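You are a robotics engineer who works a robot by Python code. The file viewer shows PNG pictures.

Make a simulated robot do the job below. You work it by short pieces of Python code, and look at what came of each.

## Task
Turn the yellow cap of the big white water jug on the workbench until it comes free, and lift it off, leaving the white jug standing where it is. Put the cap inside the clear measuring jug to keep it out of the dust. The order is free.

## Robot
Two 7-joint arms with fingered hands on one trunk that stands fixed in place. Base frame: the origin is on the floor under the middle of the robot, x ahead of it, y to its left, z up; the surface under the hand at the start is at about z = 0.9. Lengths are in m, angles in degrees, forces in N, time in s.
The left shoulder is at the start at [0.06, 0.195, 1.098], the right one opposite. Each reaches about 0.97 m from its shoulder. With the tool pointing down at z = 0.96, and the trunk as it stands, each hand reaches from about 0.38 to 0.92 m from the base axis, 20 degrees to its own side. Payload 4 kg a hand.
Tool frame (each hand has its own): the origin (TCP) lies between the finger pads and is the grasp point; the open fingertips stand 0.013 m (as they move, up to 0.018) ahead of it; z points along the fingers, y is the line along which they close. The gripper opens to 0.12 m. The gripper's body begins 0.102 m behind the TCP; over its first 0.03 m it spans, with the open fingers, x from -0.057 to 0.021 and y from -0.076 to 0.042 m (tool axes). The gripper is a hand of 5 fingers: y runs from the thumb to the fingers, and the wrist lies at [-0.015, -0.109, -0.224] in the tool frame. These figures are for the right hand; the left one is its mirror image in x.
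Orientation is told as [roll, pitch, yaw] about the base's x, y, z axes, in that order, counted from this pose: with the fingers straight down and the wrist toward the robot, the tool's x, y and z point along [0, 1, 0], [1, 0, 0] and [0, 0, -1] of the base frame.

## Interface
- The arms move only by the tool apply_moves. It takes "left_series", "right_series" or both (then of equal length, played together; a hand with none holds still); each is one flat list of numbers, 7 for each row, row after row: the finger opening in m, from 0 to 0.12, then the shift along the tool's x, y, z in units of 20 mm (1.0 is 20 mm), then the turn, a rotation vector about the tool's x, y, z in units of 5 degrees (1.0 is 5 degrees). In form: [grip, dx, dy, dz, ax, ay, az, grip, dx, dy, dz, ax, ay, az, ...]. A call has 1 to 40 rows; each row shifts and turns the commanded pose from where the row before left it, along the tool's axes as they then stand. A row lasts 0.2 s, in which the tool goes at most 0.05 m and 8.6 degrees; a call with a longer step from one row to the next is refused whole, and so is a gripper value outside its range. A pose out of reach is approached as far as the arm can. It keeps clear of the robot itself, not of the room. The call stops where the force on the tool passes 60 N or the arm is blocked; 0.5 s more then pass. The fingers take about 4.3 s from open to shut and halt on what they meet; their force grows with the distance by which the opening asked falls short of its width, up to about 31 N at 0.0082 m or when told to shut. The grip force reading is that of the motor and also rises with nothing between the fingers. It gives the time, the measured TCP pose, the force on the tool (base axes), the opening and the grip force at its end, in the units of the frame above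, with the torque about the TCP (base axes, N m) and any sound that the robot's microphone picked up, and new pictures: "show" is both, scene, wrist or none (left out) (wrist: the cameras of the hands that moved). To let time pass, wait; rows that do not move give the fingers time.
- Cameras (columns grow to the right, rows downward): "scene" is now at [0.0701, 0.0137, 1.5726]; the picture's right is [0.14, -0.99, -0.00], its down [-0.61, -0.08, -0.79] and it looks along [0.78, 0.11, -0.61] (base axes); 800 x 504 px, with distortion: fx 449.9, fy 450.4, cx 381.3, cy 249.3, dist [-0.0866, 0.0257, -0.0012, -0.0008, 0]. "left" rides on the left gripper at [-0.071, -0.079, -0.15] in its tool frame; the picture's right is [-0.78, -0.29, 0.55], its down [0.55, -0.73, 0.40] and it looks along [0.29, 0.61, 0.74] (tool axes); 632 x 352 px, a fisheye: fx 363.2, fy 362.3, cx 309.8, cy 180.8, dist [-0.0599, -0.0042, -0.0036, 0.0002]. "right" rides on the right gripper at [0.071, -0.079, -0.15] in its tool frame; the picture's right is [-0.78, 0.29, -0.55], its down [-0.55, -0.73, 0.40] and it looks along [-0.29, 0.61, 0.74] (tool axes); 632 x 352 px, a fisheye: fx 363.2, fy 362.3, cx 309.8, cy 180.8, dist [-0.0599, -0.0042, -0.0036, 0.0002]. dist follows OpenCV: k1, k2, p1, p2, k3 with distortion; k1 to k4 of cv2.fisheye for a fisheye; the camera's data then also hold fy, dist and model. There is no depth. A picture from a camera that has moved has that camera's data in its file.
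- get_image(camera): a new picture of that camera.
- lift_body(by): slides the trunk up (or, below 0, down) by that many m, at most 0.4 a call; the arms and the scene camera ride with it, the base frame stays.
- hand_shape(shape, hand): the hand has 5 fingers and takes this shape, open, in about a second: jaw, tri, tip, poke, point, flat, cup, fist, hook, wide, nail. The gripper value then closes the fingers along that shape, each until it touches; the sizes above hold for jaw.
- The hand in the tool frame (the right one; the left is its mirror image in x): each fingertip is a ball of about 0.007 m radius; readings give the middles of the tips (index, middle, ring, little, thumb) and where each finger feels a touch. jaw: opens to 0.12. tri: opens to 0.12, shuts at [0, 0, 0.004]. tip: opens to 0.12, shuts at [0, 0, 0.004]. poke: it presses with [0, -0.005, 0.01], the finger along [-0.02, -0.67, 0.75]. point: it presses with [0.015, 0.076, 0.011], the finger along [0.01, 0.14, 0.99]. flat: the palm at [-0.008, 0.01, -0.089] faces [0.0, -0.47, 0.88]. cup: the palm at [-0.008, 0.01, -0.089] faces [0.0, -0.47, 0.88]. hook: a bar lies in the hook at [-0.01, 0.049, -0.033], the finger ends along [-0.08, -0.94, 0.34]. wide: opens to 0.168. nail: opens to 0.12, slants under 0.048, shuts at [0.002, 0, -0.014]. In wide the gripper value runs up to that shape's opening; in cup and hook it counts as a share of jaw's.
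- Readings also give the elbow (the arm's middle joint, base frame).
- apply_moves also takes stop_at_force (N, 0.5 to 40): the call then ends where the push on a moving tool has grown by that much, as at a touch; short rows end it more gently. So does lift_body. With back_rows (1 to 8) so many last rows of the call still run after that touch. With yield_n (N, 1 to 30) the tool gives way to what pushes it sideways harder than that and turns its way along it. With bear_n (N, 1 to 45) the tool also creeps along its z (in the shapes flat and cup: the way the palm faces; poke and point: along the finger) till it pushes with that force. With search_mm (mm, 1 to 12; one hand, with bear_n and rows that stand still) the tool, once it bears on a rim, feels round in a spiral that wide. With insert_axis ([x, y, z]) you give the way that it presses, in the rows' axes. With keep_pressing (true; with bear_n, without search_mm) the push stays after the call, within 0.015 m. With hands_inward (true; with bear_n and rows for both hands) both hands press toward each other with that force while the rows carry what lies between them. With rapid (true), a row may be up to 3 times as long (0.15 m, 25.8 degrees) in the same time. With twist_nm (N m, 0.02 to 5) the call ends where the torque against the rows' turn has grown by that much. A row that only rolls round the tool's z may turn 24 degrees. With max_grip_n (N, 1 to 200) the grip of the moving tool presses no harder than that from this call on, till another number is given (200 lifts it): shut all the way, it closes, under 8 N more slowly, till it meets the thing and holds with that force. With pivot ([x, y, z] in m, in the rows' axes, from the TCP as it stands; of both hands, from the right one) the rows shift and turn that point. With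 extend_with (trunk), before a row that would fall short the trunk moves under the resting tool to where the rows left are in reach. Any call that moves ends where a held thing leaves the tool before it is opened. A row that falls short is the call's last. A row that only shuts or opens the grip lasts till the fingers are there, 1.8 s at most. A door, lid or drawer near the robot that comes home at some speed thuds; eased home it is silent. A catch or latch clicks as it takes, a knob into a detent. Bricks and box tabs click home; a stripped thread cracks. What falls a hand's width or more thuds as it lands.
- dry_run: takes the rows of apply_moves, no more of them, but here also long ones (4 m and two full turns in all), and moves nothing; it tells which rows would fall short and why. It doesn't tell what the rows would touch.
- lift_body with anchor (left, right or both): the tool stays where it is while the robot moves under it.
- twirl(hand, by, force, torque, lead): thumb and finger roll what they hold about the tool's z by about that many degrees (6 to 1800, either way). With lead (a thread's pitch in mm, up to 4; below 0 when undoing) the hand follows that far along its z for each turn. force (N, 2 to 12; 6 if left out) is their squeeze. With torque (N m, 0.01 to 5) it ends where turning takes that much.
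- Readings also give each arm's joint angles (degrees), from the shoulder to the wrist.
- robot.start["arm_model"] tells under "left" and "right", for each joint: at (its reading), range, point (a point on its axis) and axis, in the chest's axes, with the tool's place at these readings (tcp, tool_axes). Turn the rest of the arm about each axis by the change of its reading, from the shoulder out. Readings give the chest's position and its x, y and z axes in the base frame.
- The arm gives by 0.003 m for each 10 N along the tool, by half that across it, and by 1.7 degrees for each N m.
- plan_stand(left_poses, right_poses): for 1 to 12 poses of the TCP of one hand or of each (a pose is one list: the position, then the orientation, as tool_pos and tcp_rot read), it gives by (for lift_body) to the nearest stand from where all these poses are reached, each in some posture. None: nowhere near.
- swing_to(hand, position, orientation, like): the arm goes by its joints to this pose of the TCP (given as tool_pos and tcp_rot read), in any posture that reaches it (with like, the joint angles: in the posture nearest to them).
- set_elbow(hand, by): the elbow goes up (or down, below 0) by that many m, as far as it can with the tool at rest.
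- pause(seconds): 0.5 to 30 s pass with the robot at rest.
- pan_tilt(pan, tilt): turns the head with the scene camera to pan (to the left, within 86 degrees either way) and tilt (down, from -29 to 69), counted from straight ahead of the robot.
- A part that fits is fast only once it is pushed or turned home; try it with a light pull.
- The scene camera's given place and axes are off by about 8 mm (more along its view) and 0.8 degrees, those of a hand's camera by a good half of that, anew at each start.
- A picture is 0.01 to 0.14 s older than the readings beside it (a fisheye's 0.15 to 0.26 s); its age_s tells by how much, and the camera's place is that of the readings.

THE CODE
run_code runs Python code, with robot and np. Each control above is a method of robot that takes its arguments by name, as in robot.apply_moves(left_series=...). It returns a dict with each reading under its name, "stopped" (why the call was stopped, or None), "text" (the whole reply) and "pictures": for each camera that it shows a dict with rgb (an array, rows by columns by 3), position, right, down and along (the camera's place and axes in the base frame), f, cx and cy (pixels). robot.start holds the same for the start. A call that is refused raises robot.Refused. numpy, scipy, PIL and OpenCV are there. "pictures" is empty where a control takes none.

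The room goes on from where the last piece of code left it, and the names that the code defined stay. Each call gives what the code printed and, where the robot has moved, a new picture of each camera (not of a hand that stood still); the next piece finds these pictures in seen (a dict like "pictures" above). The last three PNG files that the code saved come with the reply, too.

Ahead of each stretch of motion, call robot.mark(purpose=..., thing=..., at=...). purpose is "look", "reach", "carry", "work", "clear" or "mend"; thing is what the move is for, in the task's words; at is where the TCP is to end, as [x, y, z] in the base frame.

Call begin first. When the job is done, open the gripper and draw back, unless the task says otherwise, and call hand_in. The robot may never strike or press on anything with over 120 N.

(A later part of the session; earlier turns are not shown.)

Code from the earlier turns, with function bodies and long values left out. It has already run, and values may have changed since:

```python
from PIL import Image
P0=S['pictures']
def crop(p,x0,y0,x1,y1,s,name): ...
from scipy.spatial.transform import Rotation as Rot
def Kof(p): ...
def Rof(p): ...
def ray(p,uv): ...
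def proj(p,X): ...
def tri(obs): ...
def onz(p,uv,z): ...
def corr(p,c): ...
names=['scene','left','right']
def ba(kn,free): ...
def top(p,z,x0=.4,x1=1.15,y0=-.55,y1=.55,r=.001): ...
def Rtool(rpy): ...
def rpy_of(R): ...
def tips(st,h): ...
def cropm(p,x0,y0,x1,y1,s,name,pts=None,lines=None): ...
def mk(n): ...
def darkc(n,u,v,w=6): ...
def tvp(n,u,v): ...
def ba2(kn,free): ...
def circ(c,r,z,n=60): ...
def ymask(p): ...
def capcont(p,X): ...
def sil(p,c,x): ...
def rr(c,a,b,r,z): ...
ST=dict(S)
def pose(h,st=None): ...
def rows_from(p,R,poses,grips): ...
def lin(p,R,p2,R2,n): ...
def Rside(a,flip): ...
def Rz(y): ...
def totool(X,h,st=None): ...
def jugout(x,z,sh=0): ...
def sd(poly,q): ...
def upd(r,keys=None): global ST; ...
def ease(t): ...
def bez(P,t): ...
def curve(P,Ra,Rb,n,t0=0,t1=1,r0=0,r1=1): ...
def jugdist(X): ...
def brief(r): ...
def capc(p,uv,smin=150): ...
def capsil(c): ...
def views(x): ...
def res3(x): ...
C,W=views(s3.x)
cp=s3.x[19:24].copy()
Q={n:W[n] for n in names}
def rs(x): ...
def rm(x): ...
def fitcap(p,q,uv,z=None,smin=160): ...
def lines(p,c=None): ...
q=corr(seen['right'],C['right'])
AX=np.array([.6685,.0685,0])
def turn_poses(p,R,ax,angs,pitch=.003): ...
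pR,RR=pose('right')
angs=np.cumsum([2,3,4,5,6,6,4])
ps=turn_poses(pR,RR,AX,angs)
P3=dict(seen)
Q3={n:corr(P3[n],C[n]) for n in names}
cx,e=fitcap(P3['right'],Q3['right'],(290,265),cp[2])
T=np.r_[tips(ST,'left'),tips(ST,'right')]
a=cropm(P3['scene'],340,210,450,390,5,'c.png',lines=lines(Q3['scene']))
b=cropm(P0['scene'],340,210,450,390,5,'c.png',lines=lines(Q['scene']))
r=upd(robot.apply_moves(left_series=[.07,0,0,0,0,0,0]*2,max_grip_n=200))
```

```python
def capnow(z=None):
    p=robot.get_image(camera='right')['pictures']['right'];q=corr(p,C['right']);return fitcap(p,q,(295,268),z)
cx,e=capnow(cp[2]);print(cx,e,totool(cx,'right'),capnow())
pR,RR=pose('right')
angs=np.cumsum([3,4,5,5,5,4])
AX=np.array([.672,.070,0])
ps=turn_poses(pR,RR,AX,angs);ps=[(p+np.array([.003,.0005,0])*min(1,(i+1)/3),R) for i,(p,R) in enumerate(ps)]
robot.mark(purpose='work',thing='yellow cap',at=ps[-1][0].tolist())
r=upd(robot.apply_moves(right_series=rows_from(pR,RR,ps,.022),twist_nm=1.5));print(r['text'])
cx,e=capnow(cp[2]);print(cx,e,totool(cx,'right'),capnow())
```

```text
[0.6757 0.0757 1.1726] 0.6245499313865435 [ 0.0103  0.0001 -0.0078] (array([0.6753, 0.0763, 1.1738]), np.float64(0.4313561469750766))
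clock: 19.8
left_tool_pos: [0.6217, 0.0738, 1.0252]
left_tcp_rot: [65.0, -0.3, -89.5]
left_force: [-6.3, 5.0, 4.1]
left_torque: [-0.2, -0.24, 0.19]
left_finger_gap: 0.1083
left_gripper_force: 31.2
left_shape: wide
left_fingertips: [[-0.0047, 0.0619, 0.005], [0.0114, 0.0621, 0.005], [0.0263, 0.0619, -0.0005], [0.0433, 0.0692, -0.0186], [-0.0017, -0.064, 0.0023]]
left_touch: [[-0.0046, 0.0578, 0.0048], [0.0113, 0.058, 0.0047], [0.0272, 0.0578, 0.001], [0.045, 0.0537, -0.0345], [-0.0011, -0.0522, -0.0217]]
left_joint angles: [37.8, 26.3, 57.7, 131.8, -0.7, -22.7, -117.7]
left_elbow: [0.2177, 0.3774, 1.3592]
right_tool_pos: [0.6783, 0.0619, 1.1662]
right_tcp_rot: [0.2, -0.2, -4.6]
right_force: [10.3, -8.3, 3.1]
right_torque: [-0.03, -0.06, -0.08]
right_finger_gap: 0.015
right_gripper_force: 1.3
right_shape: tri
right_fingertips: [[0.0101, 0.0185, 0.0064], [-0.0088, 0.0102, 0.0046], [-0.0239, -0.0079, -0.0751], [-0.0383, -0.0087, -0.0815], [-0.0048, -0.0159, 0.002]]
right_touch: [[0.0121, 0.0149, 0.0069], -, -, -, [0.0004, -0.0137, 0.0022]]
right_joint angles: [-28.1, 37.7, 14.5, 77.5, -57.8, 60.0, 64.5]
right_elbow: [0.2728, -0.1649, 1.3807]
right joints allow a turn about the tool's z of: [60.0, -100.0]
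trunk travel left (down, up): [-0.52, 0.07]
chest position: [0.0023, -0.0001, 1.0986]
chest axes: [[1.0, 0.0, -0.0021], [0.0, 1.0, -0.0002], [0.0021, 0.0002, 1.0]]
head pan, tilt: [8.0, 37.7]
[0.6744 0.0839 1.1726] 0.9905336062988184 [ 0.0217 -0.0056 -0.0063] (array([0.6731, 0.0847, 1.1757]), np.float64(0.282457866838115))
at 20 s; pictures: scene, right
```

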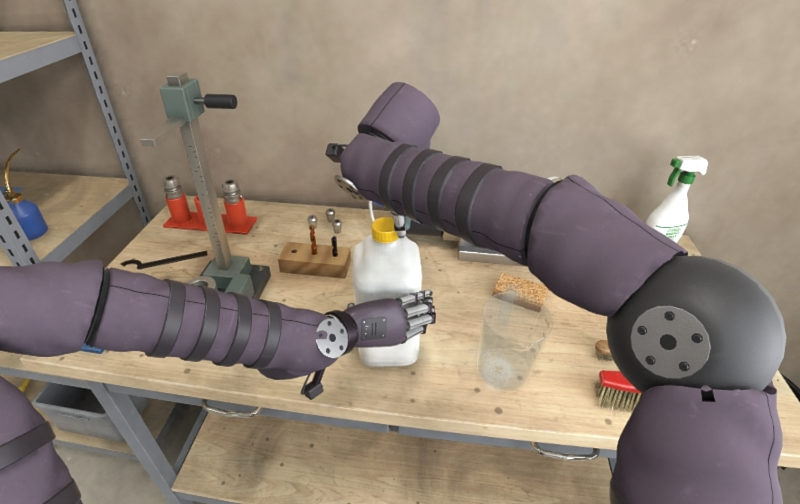

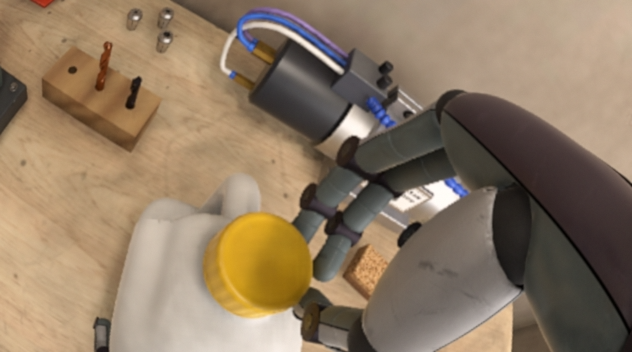

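```python
robot.mark(purpose='mend',thing='yellow cap',at=[.676,.068,1.165])
pR,RR=pose('right')
ps=lin(pR,RR,np.array([.676,.068,1.165]),RR,10)
r=upd(robot.apply_moves(right_series=rows_from(pR,RR,ps,.07),show='both'));print(r['text'])
cx,e=capnow(cp[2]);print(cx,e,totool(cx,'right'),capnow())
p=robot.get_image(camera='left')['pictures']['left'];q=corr(p,C['left']);cropm(p,90,0,600,352,2,'b.png',lines=lines(q));
p=r['pictures']['scene'];q=corr(p,C['scene']);cropm(p,340,190,450,390,5,'c.png',lines=lines(q));
```

```text
clock: 24.2
left_tool_pos: [0.6225, 0.0715, 1.0236]
left_tcp_rot: [65.0, 0.3, -90.0]
left_force: [-2.3, -1.2, -0.6]
left_torque: [0.14, -0.2, -0.08]
left_finger_gap: 0.1173
left_gripper_force: 30.6
left_shape: wide
left_fingertips: [[-0.0068, 0.0629, 0.0049], [0.0113, 0.063, 0.0055], [0.027, 0.0629, -0.001], [0.0429, 0.07, -0.0177], [0.0005, -0.064, 0.0016]]
left_touch: [[-0.0059, 0.0583, 0.0049], [0.0107, 0.0582, 0.0051], [0.0273, 0.0581, 0.0], [0.045, 0.0548, -0.0331], [0.0003, -0.0515, -0.0218]]
left_joint angles: [37.1, 26.4, 57.1, 131.4, -0.7, -21.9, -118.2]
left_elbow: [0.2201, 0.3725, 1.3568]
right_tool_pos: [0.6728, 0.074, 1.1634]
right_tcp_rot: [0.3, 0.3, -4.3]
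right_force: [-0.1, 0.0, 0.2]
right_torque: [-0.02, -0.05, 0.01]
right_finger_gap: 0.0706
right_gripper_force: 0.1
right_shape: tri
right_fingertips: [[0.0095, 0.0416, 0.0053], [-0.0084, 0.0418, 0.0046], [-0.024, -0.0105, -0.0652], [-0.0369, -0.0108, -0.0732], [-0.0005, -0.0432, 0.0037]]
right_joint angles: [-29.0, 38.4, 14.5, 77.4, -57.5, 60.3, 65.0]
right_elbow: [0.2722, -0.1632, 1.3781]
right joints allow a turn about the tool's z of: [60.0, -100.0]
trunk travel left (down, up): [-0.52, 0.07]
chest position: [0.0021, 0.0003, 1.0986]
chest axes: [[1.0, 0.0, -0.0019], [0.0, 1.0, -0.0006], [0.0019, 0.0006, 1.0]]
head pan, tilt: [8.0, 37.7]
[0.6761 0.0781 1.1726] 0.2641408967096197 [ 0.0044  0.0029 -0.0092] (array([0.6755, 0.0788, 1.1741]), np.float64(0.24359415413084662))
at 24 s; pictures: scene, right, left, b.png, c.png
```

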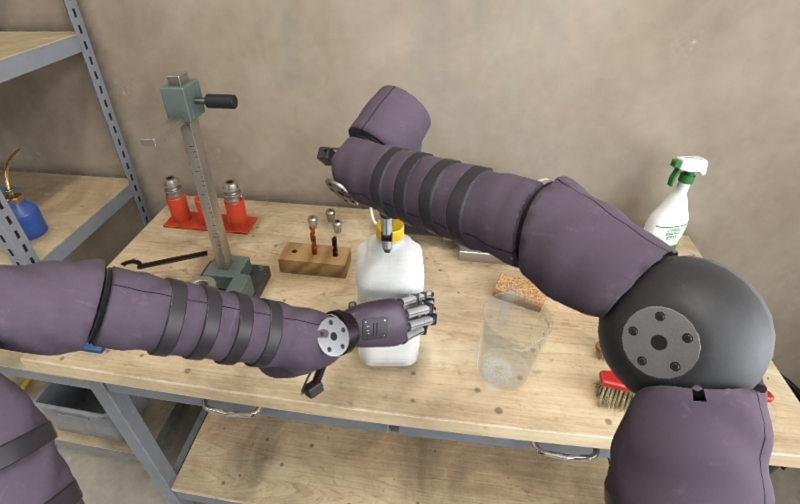

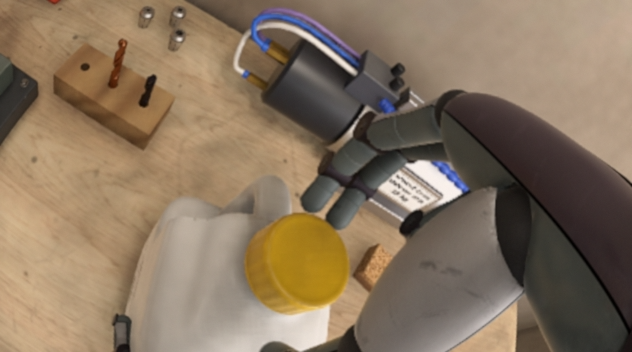

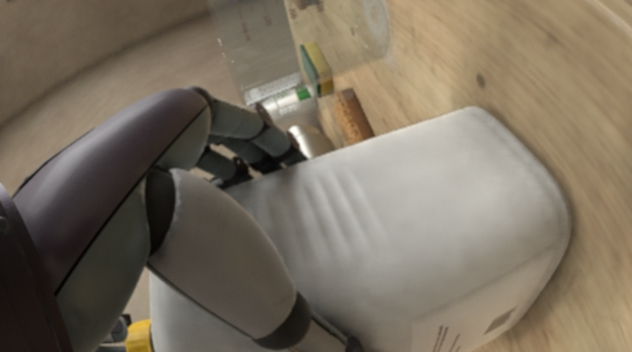

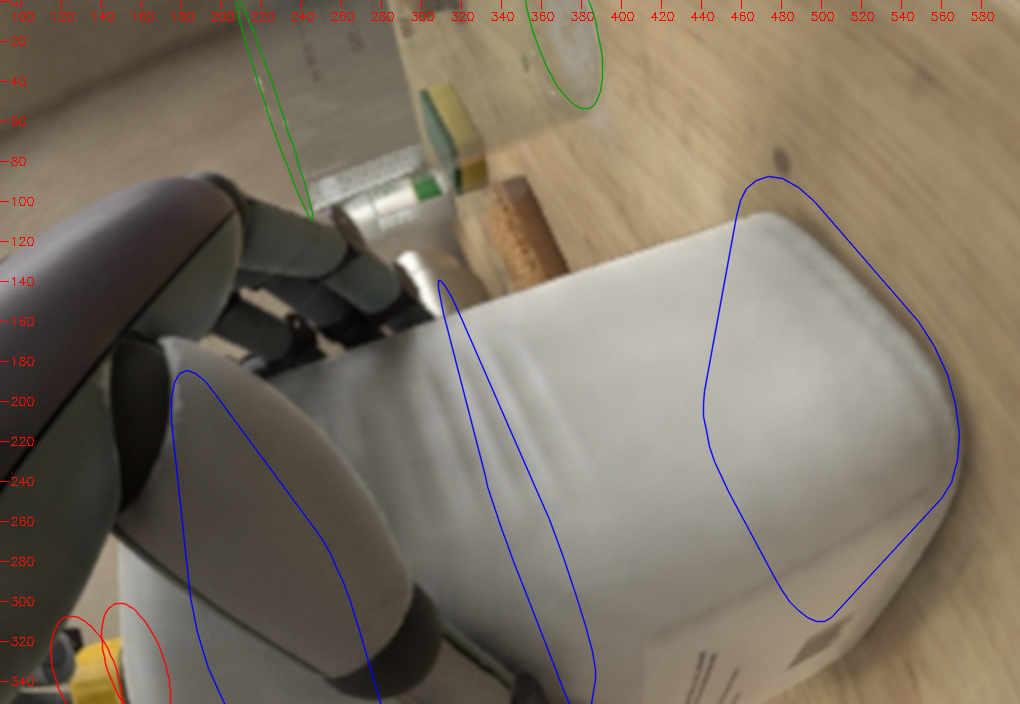

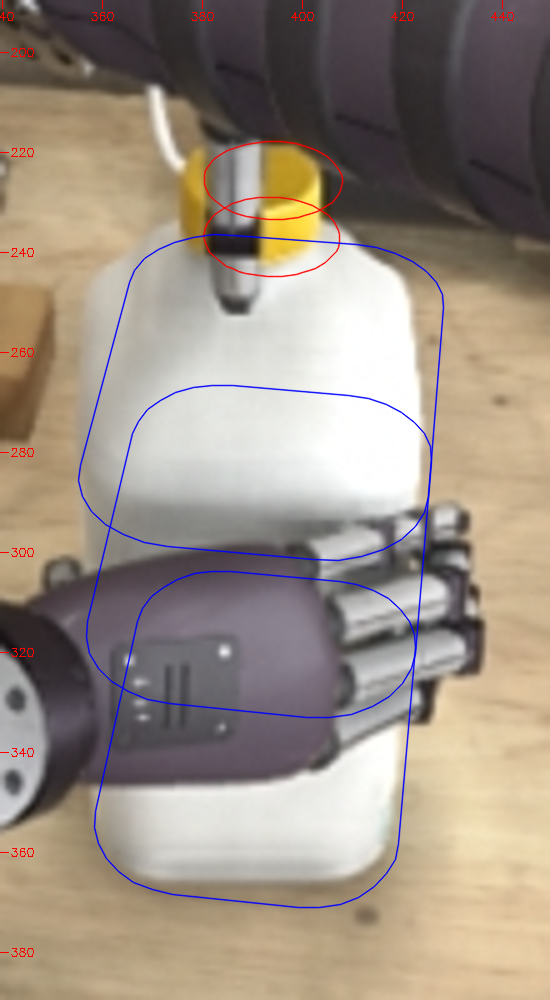

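```python
CX=np.array([.6757,.0783,0])
pR,RR=pose('right');R2=Rz(-4.3)
g=CX+[0,0,1.1635]+.0015*R2[:,1]+.003*R2[:,0]
ps=lin(pR,RR,g,R2,3);ps+=[ps[-1]]*3
robot.mark(purpose='mend',thing='yellow cap',at=g.tolist())
r=upd(robot.apply_moves(right_series=rows_from(pR,RR,ps,[.065,.06,.055,0,0,0])));brief(r);print(r['right_fingertips'],r['right_touch'])
cx,e=capnow(1.173);print(cx,e,totool(cx,'right'))
```

```text
t 26.9 stopped None
left tool_pos=[0.6229, 0.0719, 1.0239] tcp_rot=[64.8, -0.2, -89.9] force=[0.6, 0.2, 1.6] torque=[-0.09, 0.0, -0.05] finger_gap=0.1101 gripper_force=31.1
right tool_pos=[0.6779, 0.081, 1.1632] tcp_rot=[0.3, -0.1, -4.3] force=[0.5, 0.2, -0.1] torque=[-0.01, 0.02, 0.04] finger_gap=0.0338 gripper_force=31.2
[[0.0089, 0.0249, 0.0043], [-0.01, 0.0272, 0.0049], [-0.0242, -0.0079, -0.0757], [-0.0373, -0.0076, -0.0817], [-0.0004, -0.0271, 0.0043]] [[0.0081, 0.0212, 0.0047], [-0.0075, 0.0226, 0.0047], None, None, [-0.0002, -0.0231, 0.0041]]
[0.6775 0.0792 1.1726] 0.6185296981366832 [-0.0017 -0.0003 -0.0094]
at 27 s; pictures: scene, right, left
```

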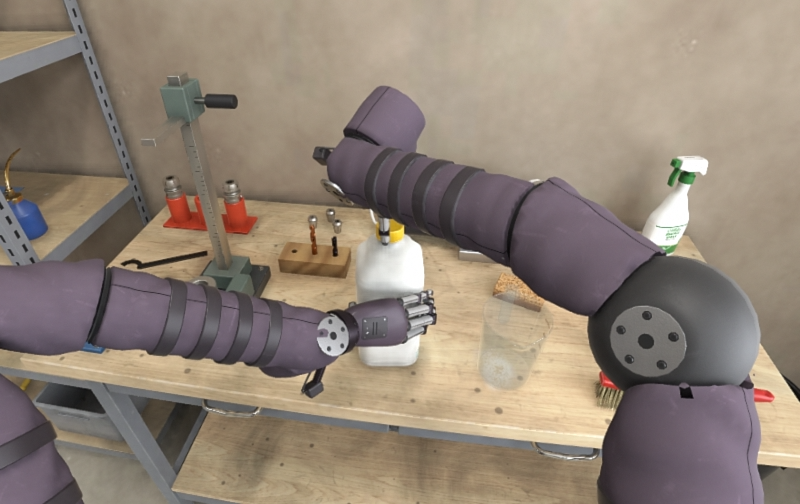

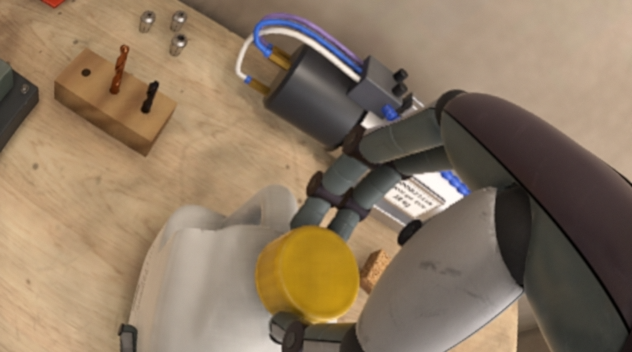

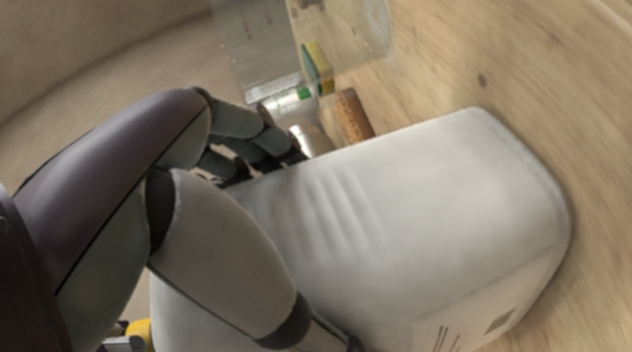

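```python
def step(incs,ax,shift=(0,0,0),pitch=.003,grip=0):
    pR,RR=pose('right');ps=turn_poses(pR,RR,np.r_[ax[:2],0],np.cumsum(incs),pitch)
    ps=[(p+np.array(shift)*(i+1)/len(ps),R) for i,(p,R) in enumerate(ps)]
    robot.mark(purpose='work',thing='yellow cap',at=ps[-1][0].tolist())
    r=upd(robot.apply_moves(right_series=rows_from(pR,RR,ps,grip),show='wrist'));brief(r)
    print(np.array(r['right_fingertips'])[[0,1,4]].tolist())
    p=r['pictures']['right'];cx,e=fitcap(p,corr(p,C['right']),(300,270),1.173);ct=totool(cx,'right');print('cap',cx,ct)
    return r,cx,ct
ax=np.array([.6775,.079])
for i in range(3):
    r,cx,ct=step([3,4,3],ax)
    if abs(ct[0])>.005 or abs(r['right_torque'][2])>.7 or r['stopped']: break
```

```text
t 28.1 stopped None
left tool_pos=[0.6234, 0.0712, 1.0246] tcp_rot=[64.8, 0.0, -89.6] force=[0.9, -2.1, 1.5] torque=[0.02, 0.03, 0.2] finger_gap=0.1093 gripper_force=31.4
right tool_pos=[0.6781, 0.0788, 1.1614] tcp_rot=[-0.1, 0.0, 5.1] force=[2.3, -1.5, 0.2] torque=[-0.03, 0.04, -0.38] finger_gap=0.0338 gripper_force=30.3
[[0.0088, 0.0265, 0.0052], [-0.0089, 0.0262, 0.0051], [0.0048, -0.0281, 0.0045]]
cap [0.6769 0.0776 1.1726] [-0.0011 -0.0013 -0.0112]
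t 29.2 stopped None
left tool_pos=[0.6232, 0.0715, 1.0247] tcp_rot=[64.8, 0.3, -89.1] force=[0.7, -3.0, 0.4] torque=[0.17, -0.02, 0.46] finger_gap=0.1093 gripper_force=31.0
right tool_pos=[0.6785, 0.0783, 1.1615] tcp_rot=[0.0, -0.1, 14.1] force=[1.9, -2.0, 1.2] torque=[0.02, -0.04, -0.84] finger_gap=0.0332 gripper_force=31.0
[[0.0088, 0.0265, 0.0052], [-0.0089, 0.0248, 0.0051], [0.0085, -0.0272, 0.0044]]
cap [0.676  0.0796 1.1726] [ 0.0019 -0.0021 -0.0111]
at 29 s; pictures: scene, right
```

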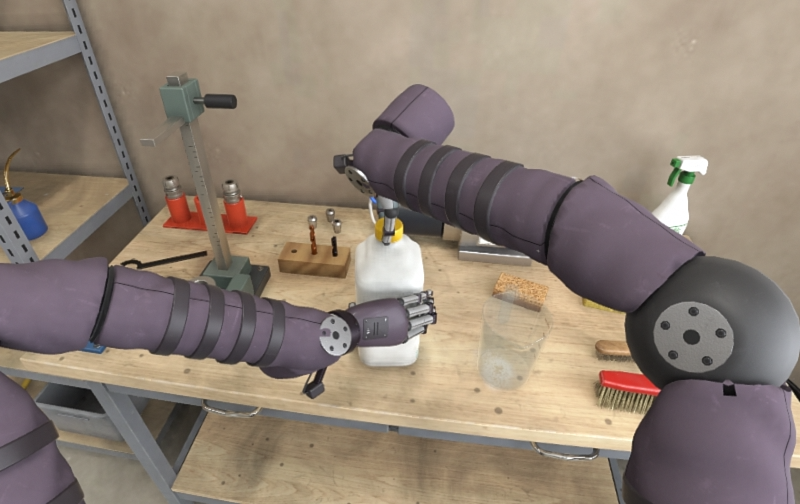

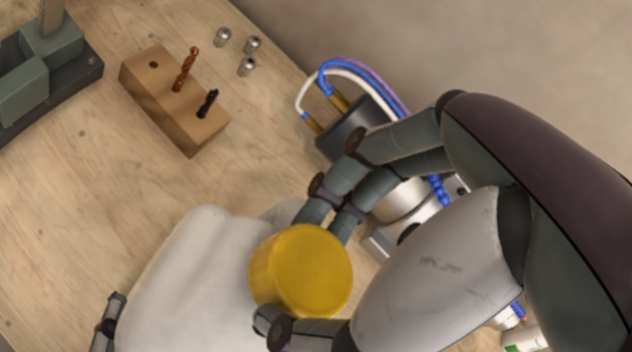

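```python
ax=np.array([.6765,.079])
r,cx,ct=step([3,3,2],ax,shift=pose('right')[1][:,0]*.002)
```

```text
t 30.4 stopped None
left tool_pos=[0.6233, 0.0717, 1.0247] tcp_rot=[64.8, 0.3, -88.9] force=[1.4, -3.6, 1.2] torque=[0.17, 0.02, 0.45] finger_gap=0.1093 gripper_force=31.0
right tool_pos=[0.6754, 0.0838, 1.163] tcp_rot=[0.3, -0.2, 22.7] force=[-1.9, 2.6, 0.1] torque=[0.03, -0.12, -0.08] finger_gap=0.0319 gripper_force=30.6
[[0.0095, 0.0233, 0.0051], [-0.0083, 0.0265, 0.0056], [-0.0057, -0.0274, 0.0031]]
cap [0.6741 0.0844 1.1726] [ 0.0011 -0.0009 -0.0096]
at 30 s; pictures: scene, right
```

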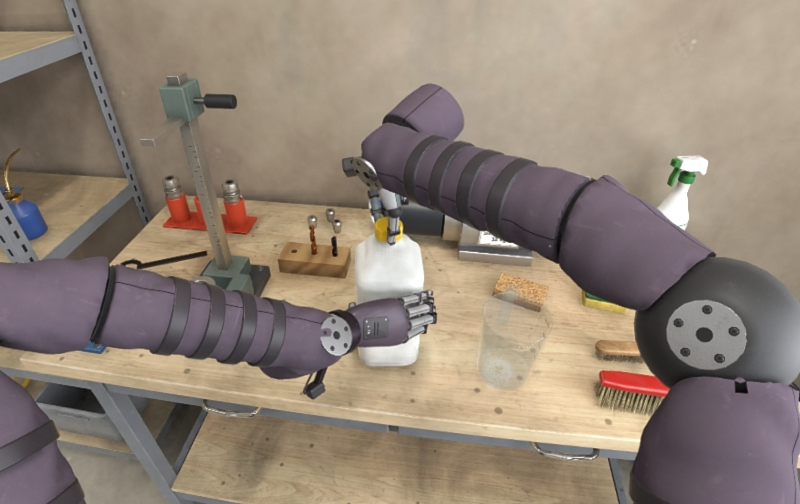

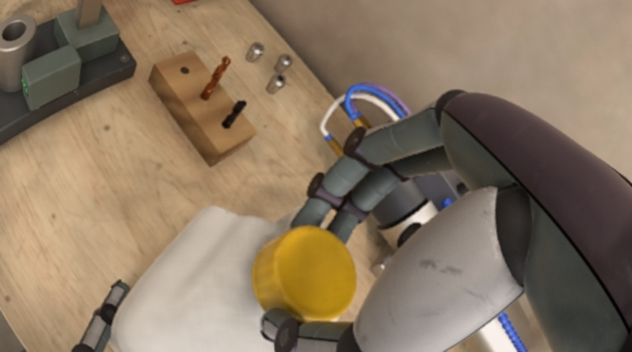

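```python
print(r['text'])
r=upd(robot.pause(seconds=.5));print(r['text'])
p=robot.get_image(camera='right')['pictures']['right'];q=corr(p,C['right']);cx,e=fitcap(p,q,(300,270),1.173);print(cx,totool(cx,'right'))
cropm(p,220,190,400,352,6,'a.png',pts=[(proj(q,tips(ST,'right')),(0,255,0))]);
```

```text
clock: 30.4
left_tool_pos: [0.6233, 0.0717, 1.0247]
left_tcp_rot: [64.8, 0.3, -88.9]
left_force: [1.4, -3.6, 1.2]
left_torque: [0.17, 0.02, 0.45]
left_finger_gap: 0.1093
left_gripper_force: 31.0
left_shape: wide
left_fingertips: [[-0.0055, 0.062, 0.0054], [0.0108, 0.0632, 0.0049], [0.0277, 0.0633, -0.0005], [0.0436, 0.0691, -0.0196], [-0.0005, -0.0632, 0.0025]]
left_touch: [[-0.0048, 0.0592, 0.0053], [0.0106, 0.0593, 0.0043], [0.0268, 0.0576, -0.0003], -, [-0.0014, -0.0505, -0.0218]]
left_joint angles: [35.4, 25.7, 55.8, 131.2, 1.4, -22.6, -118.7]
left_elbow: [0.2197, 0.3678, 1.362]
right_tool_pos: [0.6754, 0.0838, 1.163]
right_tcp_rot: [0.3, -0.2, 22.7]
right_force: [-1.9, 2.6, 0.1]
right_torque: [0.03, -0.12, -0.08]
right_finger_gap: 0.0319
right_gripper_force: 30.6
right_shape: tri
right_fingertips: [[0.0095, 0.0233, 0.0051], [-0.0083, 0.0265, 0.0056], [-0.0241, -0.0058, -0.0778], [-0.0382, -0.0068, -0.0842], [-0.0057, -0.0274, 0.0031]]
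right_touch: [[0.0067, 0.0194, 0.0049], [-0.0073, 0.0238, 0.0057], -, -, [-0.006, -0.0229, 0.0036]]
right_joint angles: [-19.9, 37.7, 24.5, 77.1, -50.0, 50.7, 34.8]
right_elbow: [0.2826, -0.194, 1.3756]
right joints allow a turn about the tool's z of: [80.0, -70.0]
trunk travel left (down, up): [-0.52, 0.07]
chest position: [0.0026, -0.0001, 1.0985]
chest axes: [[1.0, 0.0002, -0.0024], [-0.0002, 1.0, -0.0002], [0.0024, 0.0002, 1.0]]
head pan, tilt: [8.0, 37.7]
clock: 30.9
left_tool_pos: [0.6222, 0.0736, 1.0246]
left_tcp_rot: [64.9, 0.3, -89.5]
left_force: [-0.3, 0.7, 0.0]
left_mean force: [0.8, -1.97, 0.76]
left_torque: [0.09, 0.03, 0.1]
left_finger_gap: 0.1091
left_gripper_force: 31.2
left_shape: wide
left_fingertips: [[-0.006, 0.0627, 0.0049], [0.0108, 0.0632, 0.0049], [0.0277, 0.0633, -0.0005], [0.0436, 0.0691, -0.0196], [-0.0005, -0.0629, 0.0033]]
left_touch: [[-0.0048, 0.0591, 0.0051], [0.0117, 0.0591, 0.0048], [0.0265, 0.0578, -0.0007], -, [-0.0019, -0.0513, -0.0215]]
left_joint angles: [36.5, 26.1, 56.6, 131.2, 0.1, -21.9, -118.3]
left_elbow: [0.2171, 0.371, 1.3618]
right_tool_pos: [0.6747, 0.0874, 1.1614]
right_tcp_rot: [0.3, -0.4, 23.8]
right_force: [-3.1, 2.9, 0.9]
right_mean force: [-3.99, 3.53, 0.06]
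right_torque: [0.11, -0.1, 0.04]
right_finger_gap: 0.0308
right_gripper_force: 31.1
right_shape: tri
right_fingertips: [[0.0104, 0.0216, 0.0045], [-0.0073, 0.0272, 0.005], [-0.0241, -0.0058, -0.0778], [-0.0382, -0.0068, -0.0842], [-0.0144, -0.0269, 0.0023]]
right_touch: [[0.0076, 0.0178, 0.0052], [-0.0066, 0.0229, 0.0051], -, -, [-0.0124, -0.024, 0.0025]]
right_joint angles: [-19.5, 37.7, 25.0, 77.3, -49.7, 50.2, 33.7]
right_elbow: [0.2832, -0.1926, 1.3731]
trunk travel left (down, up): [-0.52, 0.07]
chest position: [0.0023, 0.0016, 1.0981]
chest axes: [[1.0, 0.0005, -0.0019], [-0.0005, 1.0, -0.001], [0.0019, 0.001, 1.0]]
head pan, tilt: [8.0, 37.7]
[0.6767 0.0803 1.1726] [-0.0072 -0.001  -0.0112]
at 31 s; pictures: scene, right, a.png
```

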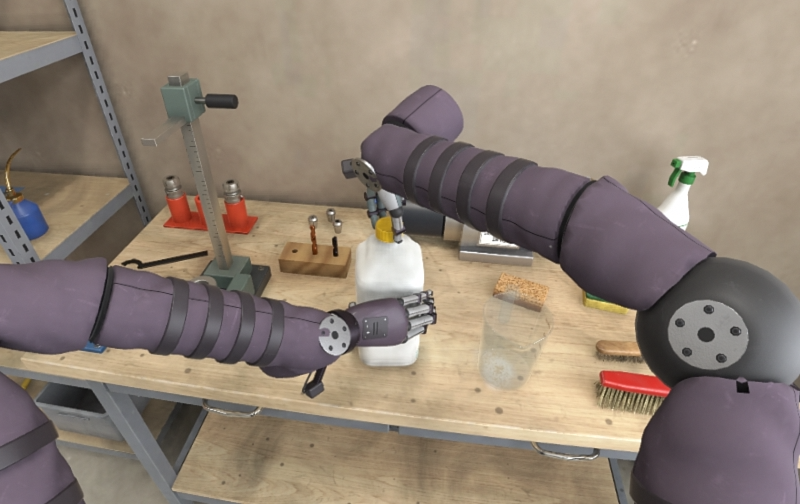

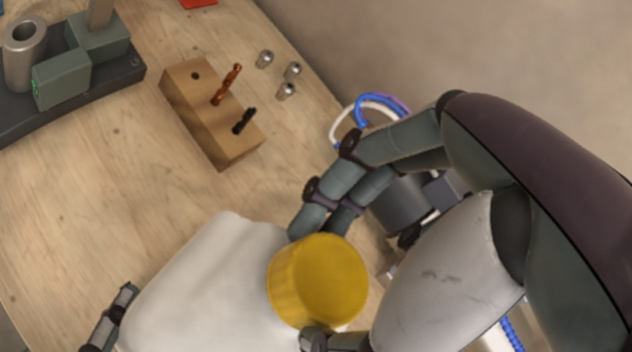

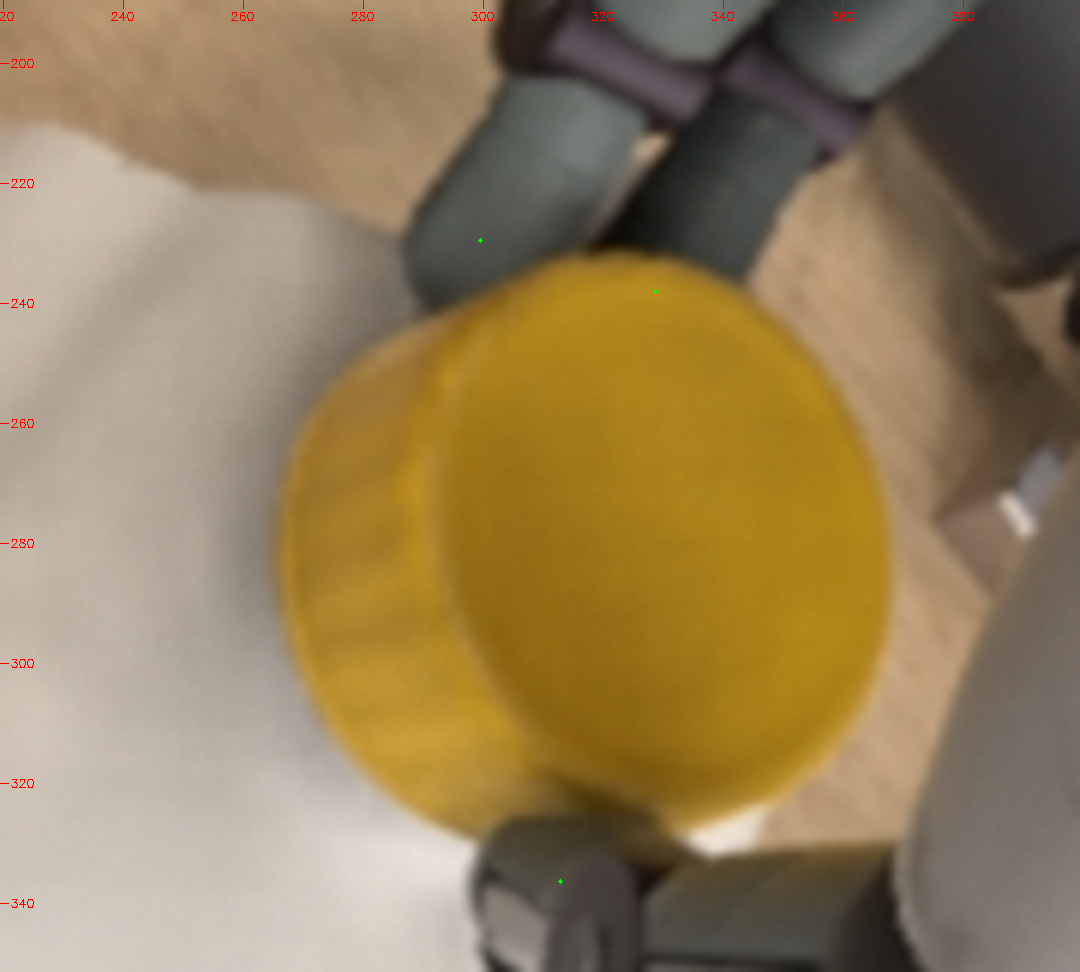

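```python
def stroke(c,yaw1,n,grip,dz=0,nshift=3,**kw):
    pR,RR=pose('right');y0=ST['right_tcp_rot'][2]
    w=np.minimum(np.minimum(np.arange(1,n+1),np.arange(n,0,-1)),3);f=np.cumsum(w)/w.sum()
    ps=[]
    for i,t in enumerate(f):
        k=min(1,(i+1)/nshift);p=pR.copy();p[:2]+=(np.array(c[:2])-pR[:2])*k;p[2]+=dz*t
        ps.append((p,Rot.from_euler('z',(yaw1-y0)*t,degrees=True).as_matrix()@RR))
    return rows_from(pR,RR,ps,grip),ps[-1][0]
def report(r):
    brief(r);print(np.array(r['right_fingertips'])[[0,1,4]].tolist(),[l for l in r['text'].split('\n') if 'allow' in l or 'sound' in l or 'short' in l or 'hear' in l])
    cx,e=capnow();print('cap',cx,totool(cx,'right'));return cx
rows,pe=stroke([.6762,.080],90,10,0,dz=.0008)
robot.mark(purpose='work',thing='yellow cap',at=pe.tolist())
r=upd(robot.apply_moves(right_series=rows,max_grip_n=15,twist_nm=.6));cx=report(r)
```

```text
t 33.4 stopped None
left tool_pos=[0.6235, 0.0731, 1.0237] tcp_rot=[64.8, 0.1, -89.9] force=[0.7, -1.8, -0.7] torque=[0.06, 0.01, -0.02] finger_gap=0.1091 gripper_force=31.2
right tool_pos=[0.676, 0.0779, 1.1643] tcp_rot=[0.6, -0.5, 89.9] force=[-4.4, 4.8, -1.1] torque=[0.05, -0.02, -0.05] finger_gap=0.0363 gripper_force=14.7
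[[0.0104, 0.0261, 0.0047], [-0.0079, 0.0269, 0.0053], [0.0009, -0.0281, 0.0045]] ["right joints allow a turn about the tool's z of: [150.0, 0.0]"]
cap [0.6746 0.0787 1.1767] [ 0.0016  0.0009 -0.0124]
at 33 s; pictures: scene, right
```

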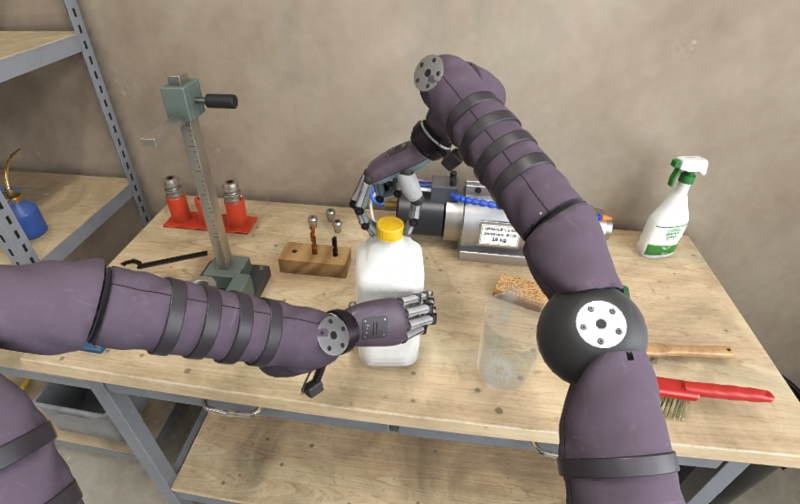

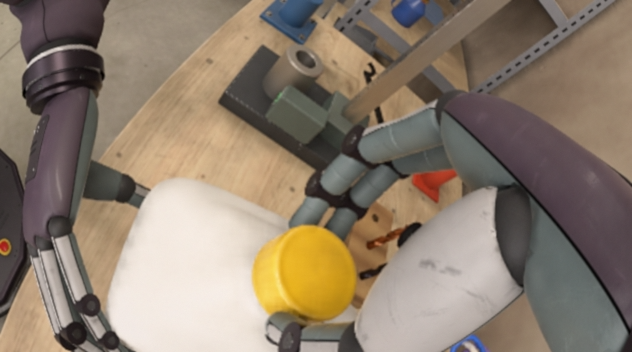

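```python
def roll_rows(deg,n,grip,dz=0):
    w=np.minimum(np.minimum(np.arange(1,n+1),np.arange(n,0,-1)),3);w=w/w.sum();o=[]
    for k in w: o+=[grip,0,0,float(-dz*k/.02),0,0,float(-deg*k/5)]
    return o
robot.mark(purpose='work',thing='yellow cap',at=ST['right_tool_pos'])
r=upd(robot.apply_moves(right_series=[.062,0,0,0,0,0,0]+roll_rows(-146,13,.066)));cx=report(r)
```

```text
t 38.2 stopped None
left tool_pos=[0.6235, 0.0731, 1.0237] tcp_rot=[64.8, 0.1, -89.9] force=[0.4, -0.7, -0.8] torque=[0.08, -0.02, 0.04] finger_gap=0.1095 gripper_force=31.2
right tool_pos=[0.6788, 0.0771, 1.1634] tcp_rot=[0.0, 0.3, -56.0] force=[0.3, 0.1, -0.5] torque=[0.01, 0.0, -0.01] finger_gap=0.0672 gripper_force=0.0
[[0.0088, 0.0401, 0.0043], [-0.0076, 0.0406, 0.005], [-0.0001, -0.0411, 0.0025]] ["right joints allow a turn about the tool's z of: [0.0, -140.0]"]
cap [0.6765 0.0793 1.1725] [-0.0007 -0.0032 -0.0091]
at 38 s; pictures: scene, right
```

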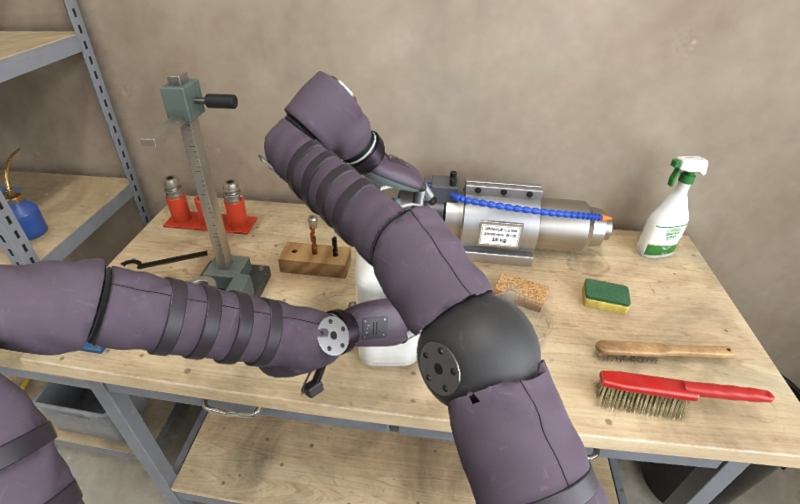

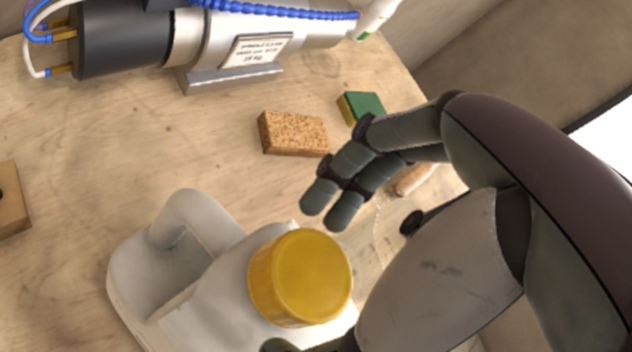

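```python
robot.mark(purpose='work',thing='yellow cap',at=[.6765,.079,1.165])
r=upd(robot.apply_moves(right_series=[.06,-.0007/.02,-.0025/.02,0,0,0,0]+[0,0,0,0,0,0,0]*2,max_grip_n=15));brief(r)
if r['right_gripper_force']>10 and r['right_finger_gap']>.03:
    r=upd(robot.apply_moves(right_series=roll_rows(146,15,0,dz=.0018),twist_nm=.6));cx=report(r)
```

```text
t 41.3 stopped None
left tool_pos=[0.6235, 0.0731, 1.0237] tcp_rot=[64.8, 0.1, -89.9] force=[0.3, 1.1, -0.3] torque=[0.09, -0.02, -0.05] finger_gap=0.1095 gripper_force=31.1
right tool_pos=[0.6754, 0.0786, 1.1629] tcp_rot=[0.1, 0.3, -56.0] force=[0.1, -0.7, 0.0] torque=[-0.01, -0.03, 0.01] finger_gap=0.0399 gripper_force=14.7
t 44.8 stopped None
left tool_pos=[0.6235, 0.0731, 1.0237] tcp_rot=[64.8, 0.1, -89.9] force=[-0.2, 0.5, -0.1] torque=[0.07, -0.03, -0.05] finger_gap=0.1095 gripper_force=31.2
right tool_pos=[0.6763, 0.0764, 1.1658] tcp_rot=[-0.1, -0.2, 89.9] force=[7.2, 1.0, -4.0] torque=[-0.01, 0.0, -0.05] finger_gap=0.0387 gripper_force=15.2
[[0.0075, 0.0276, 0.0054], [-0.0101, 0.0271, 0.0053], [-0.0013, -0.0278, 0.0042]] ["right joints allow a turn about the tool's z of: [150.0, 0.0]"]
cap [0.6742 0.0792 1.179 ] [ 0.0021  0.0029 -0.0132]
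at 45 s; pictures: scene, right
```

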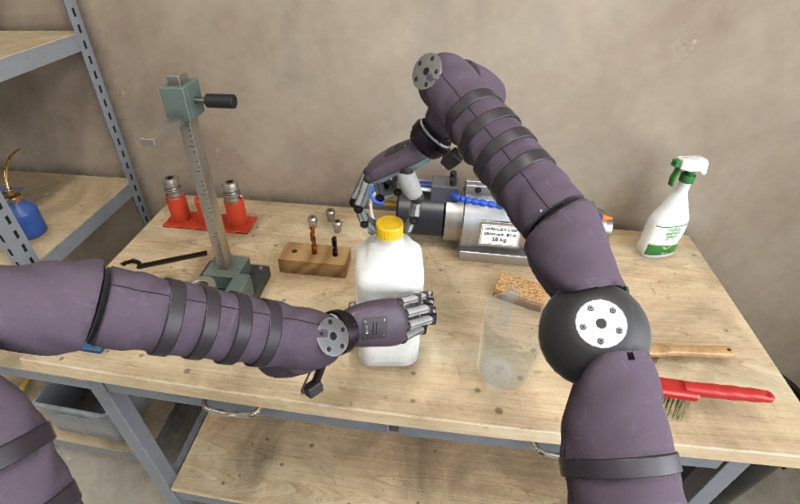

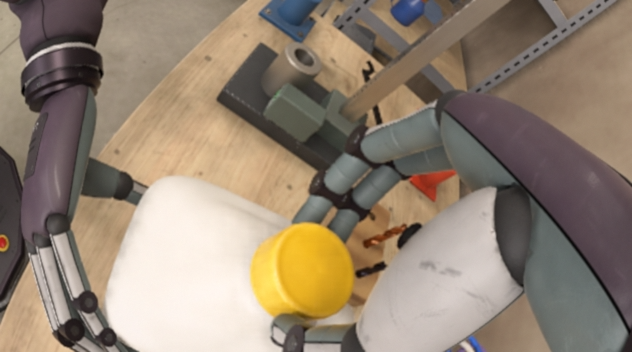

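```python
robot.mark(purpose='work',thing='yellow cap',at=[.6765,.079,1.166])
r=upd(robot.apply_moves(right_series=[.062,0,0,0,0,0,0]+roll_rows(-146,13,.062)));cx=report(r)
ct=totool(cx,'right')
if np.hypot(*ct[:2])<.004:
    r=upd(robot.apply_moves(right_series=[0,float(ct[0]/.02),float(ct[1]/.02*.7),0,0,0,0]+[0,0,0,0,0,0,0]*2,max_grip_n=15));brief(r)
    if r['right_gripper_force']>10 and r['right_finger_gap']>.03:
        r=upd(robot.apply_moves(right_series=roll_rows(146,15,0,dz=.002),twist_nm=.6));cx=report(r)
```

```text
t 50.0 stopped None
left tool_pos=[0.6234, 0.0731, 1.0237] tcp_rot=[64.8, 0.1, -89.9] force=[0.1, -1.0, 0.0] torque=[0.06, -0.02, -0.04] finger_gap=0.1096 gripper_force=31.1
right tool_pos=[0.6738, 0.0777, 1.1651] tcp_rot=[0.0, 0.3, -56.2] force=[-0.6, -0.1, 0.0] torque=[-0.01, -0.02, -0.02] finger_gap=0.0628 gripper_force=0.1
[[0.0085, 0.0379, 0.004], [-0.0078, 0.0376, 0.0039], [-0.0001, -0.04, 0.0041]] ["right joints allow a turn about the tool's z of: [0.0, -150.0]"]
cap [0.6763 0.0773 1.1745] [ 0.0018  0.0017 -0.0094]
t 51.1 stopped None
left tool_pos=[0.6234, 0.0731, 1.0237] tcp_rot=[64.8, 0.1, -89.9] force=[-1.0, -0.4, 0.1] torque=[0.02, 0.0, 0.05] finger_gap=0.1096 gripper_force=30.9
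right tool_pos=[0.6773, 0.077, 1.1665] tcp_rot=[-0.1, 0.3, -56.1] force=[1.4, -1.9, 1.0] torque=[0.0, -0.01, -0.02] finger_gap=0.0427 gripper_force=8.8
at 51 s; pictures: scene, right
```

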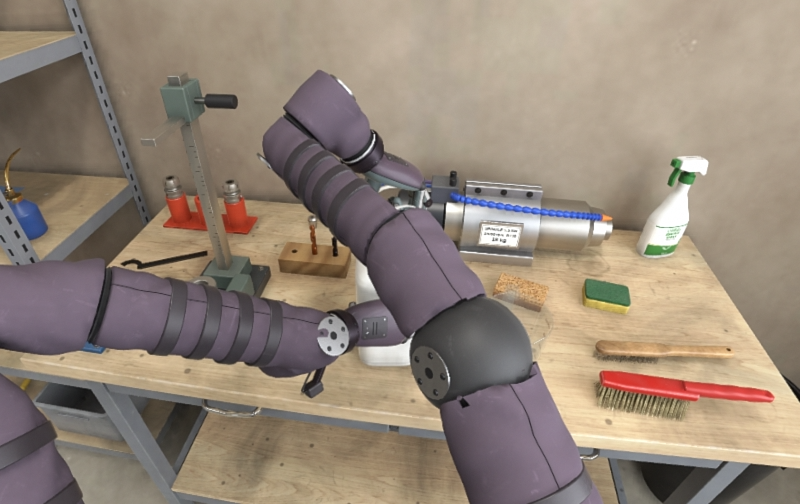

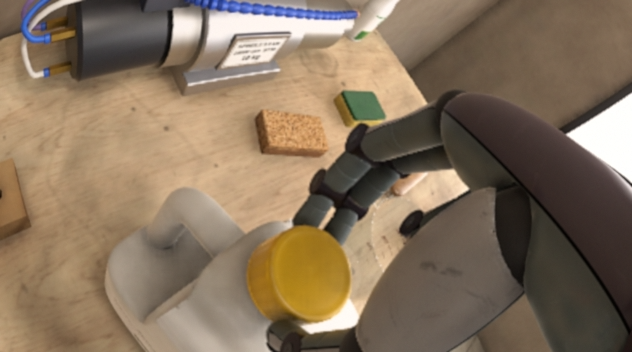

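```python
robot.mark(purpose='work',thing='yellow cap',at=[.6765,.078,1.169])
r=upd(robot.apply_moves(right_series=roll_rows(146,15,0,dz=.0022),twist_nm=.6));cx=report(r)
```

```text
t 54.7 stopped None
left tool_pos=[0.6234, 0.0731, 1.0236] tcp_rot=[64.8, 0.1, -89.9] force=[-1.5, -1.3, 0.0] torque=[0.05, -0.06, 0.01] finger_gap=0.1096 gripper_force=31.0
right tool_pos=[0.6778, 0.0796, 1.1683] tcp_rot=[0.4, -0.5, 90.2] force=[4.0, 2.8, 1.1] torque=[-0.01, -0.02, -0.01] finger_gap=0.0377 gripper_force=15.2
[[0.0088, 0.0256, 0.0054], [-0.0098, 0.0247, 0.0051], [-0.001, -0.0288, 0.0032]] ["right joints allow a turn about the tool's z of: [150.0, 0.0]"]
cap [0.6741 0.0784 1.1786] [ 0.0038 -0.0011 -0.0103]
at 55 s; pictures: scene, right
```

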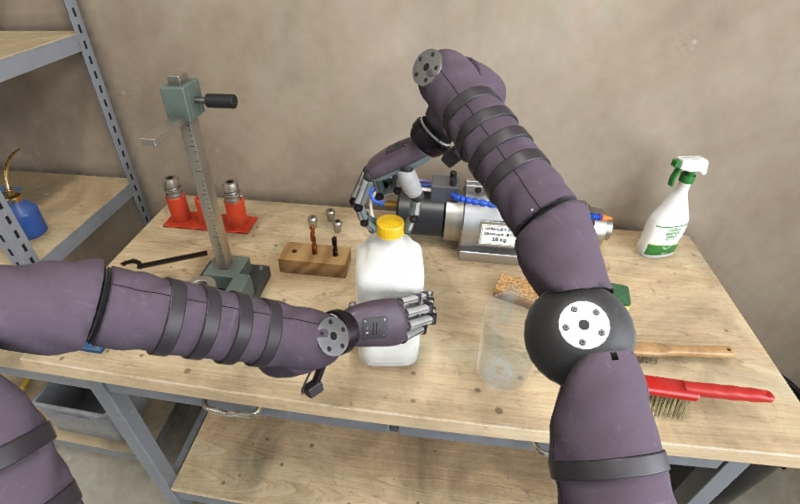

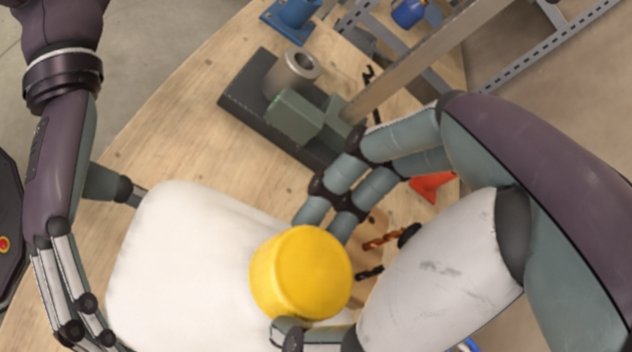

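```python
rows=[0,0,0,-.1,0,0,0]*3+[0,0,0,-.2,0,0,0]*4
print(robot.dry_run(right_series=rows)['text'].split('\n')[0])
robot.mark(purpose='work',thing='yellow cap',at=(pose('right')[0]+[0,0,.022]).tolist())
r=upd(robot.apply_moves(right_series=rows,stop_at_force=5));cx=report(r)
p=robot.get_image(camera='scene')['pictures']['scene'];crop(p,340,170,450,280,8,'a.png')
```

```text
every row is in reach
t 57.0 stopped None
left tool_pos=[0.6234, 0.0731, 1.0236] tcp_rot=[64.8, 0.1, -89.9] force=[-0.7, 0.0, -0.2] torque=[0.03, -0.02, 0.05] finger_gap=0.1096 gripper_force=31.1
right tool_pos=[0.6755, 0.076, 1.1896] tcp_rot=[0.3, 0.0, 89.6] force=[0.2, -0.5, 0.0] torque=[0.02, 0.01, -0.01] finger_gap=0.0384 gripper_force=14.8
[[0.0074, 0.0263, 0.0061], [-0.0085, 0.0239, 0.004], [0.0018, -0.0301, 0.0042]] ["right joints allow a turn about the tool's z of: [140.0, 0.0]"]
cap [0.6709 0.076  1.2023] [ 0.0047 -0.0001 -0.0127]
at 57 s; pictures: scene, right, a.png
```

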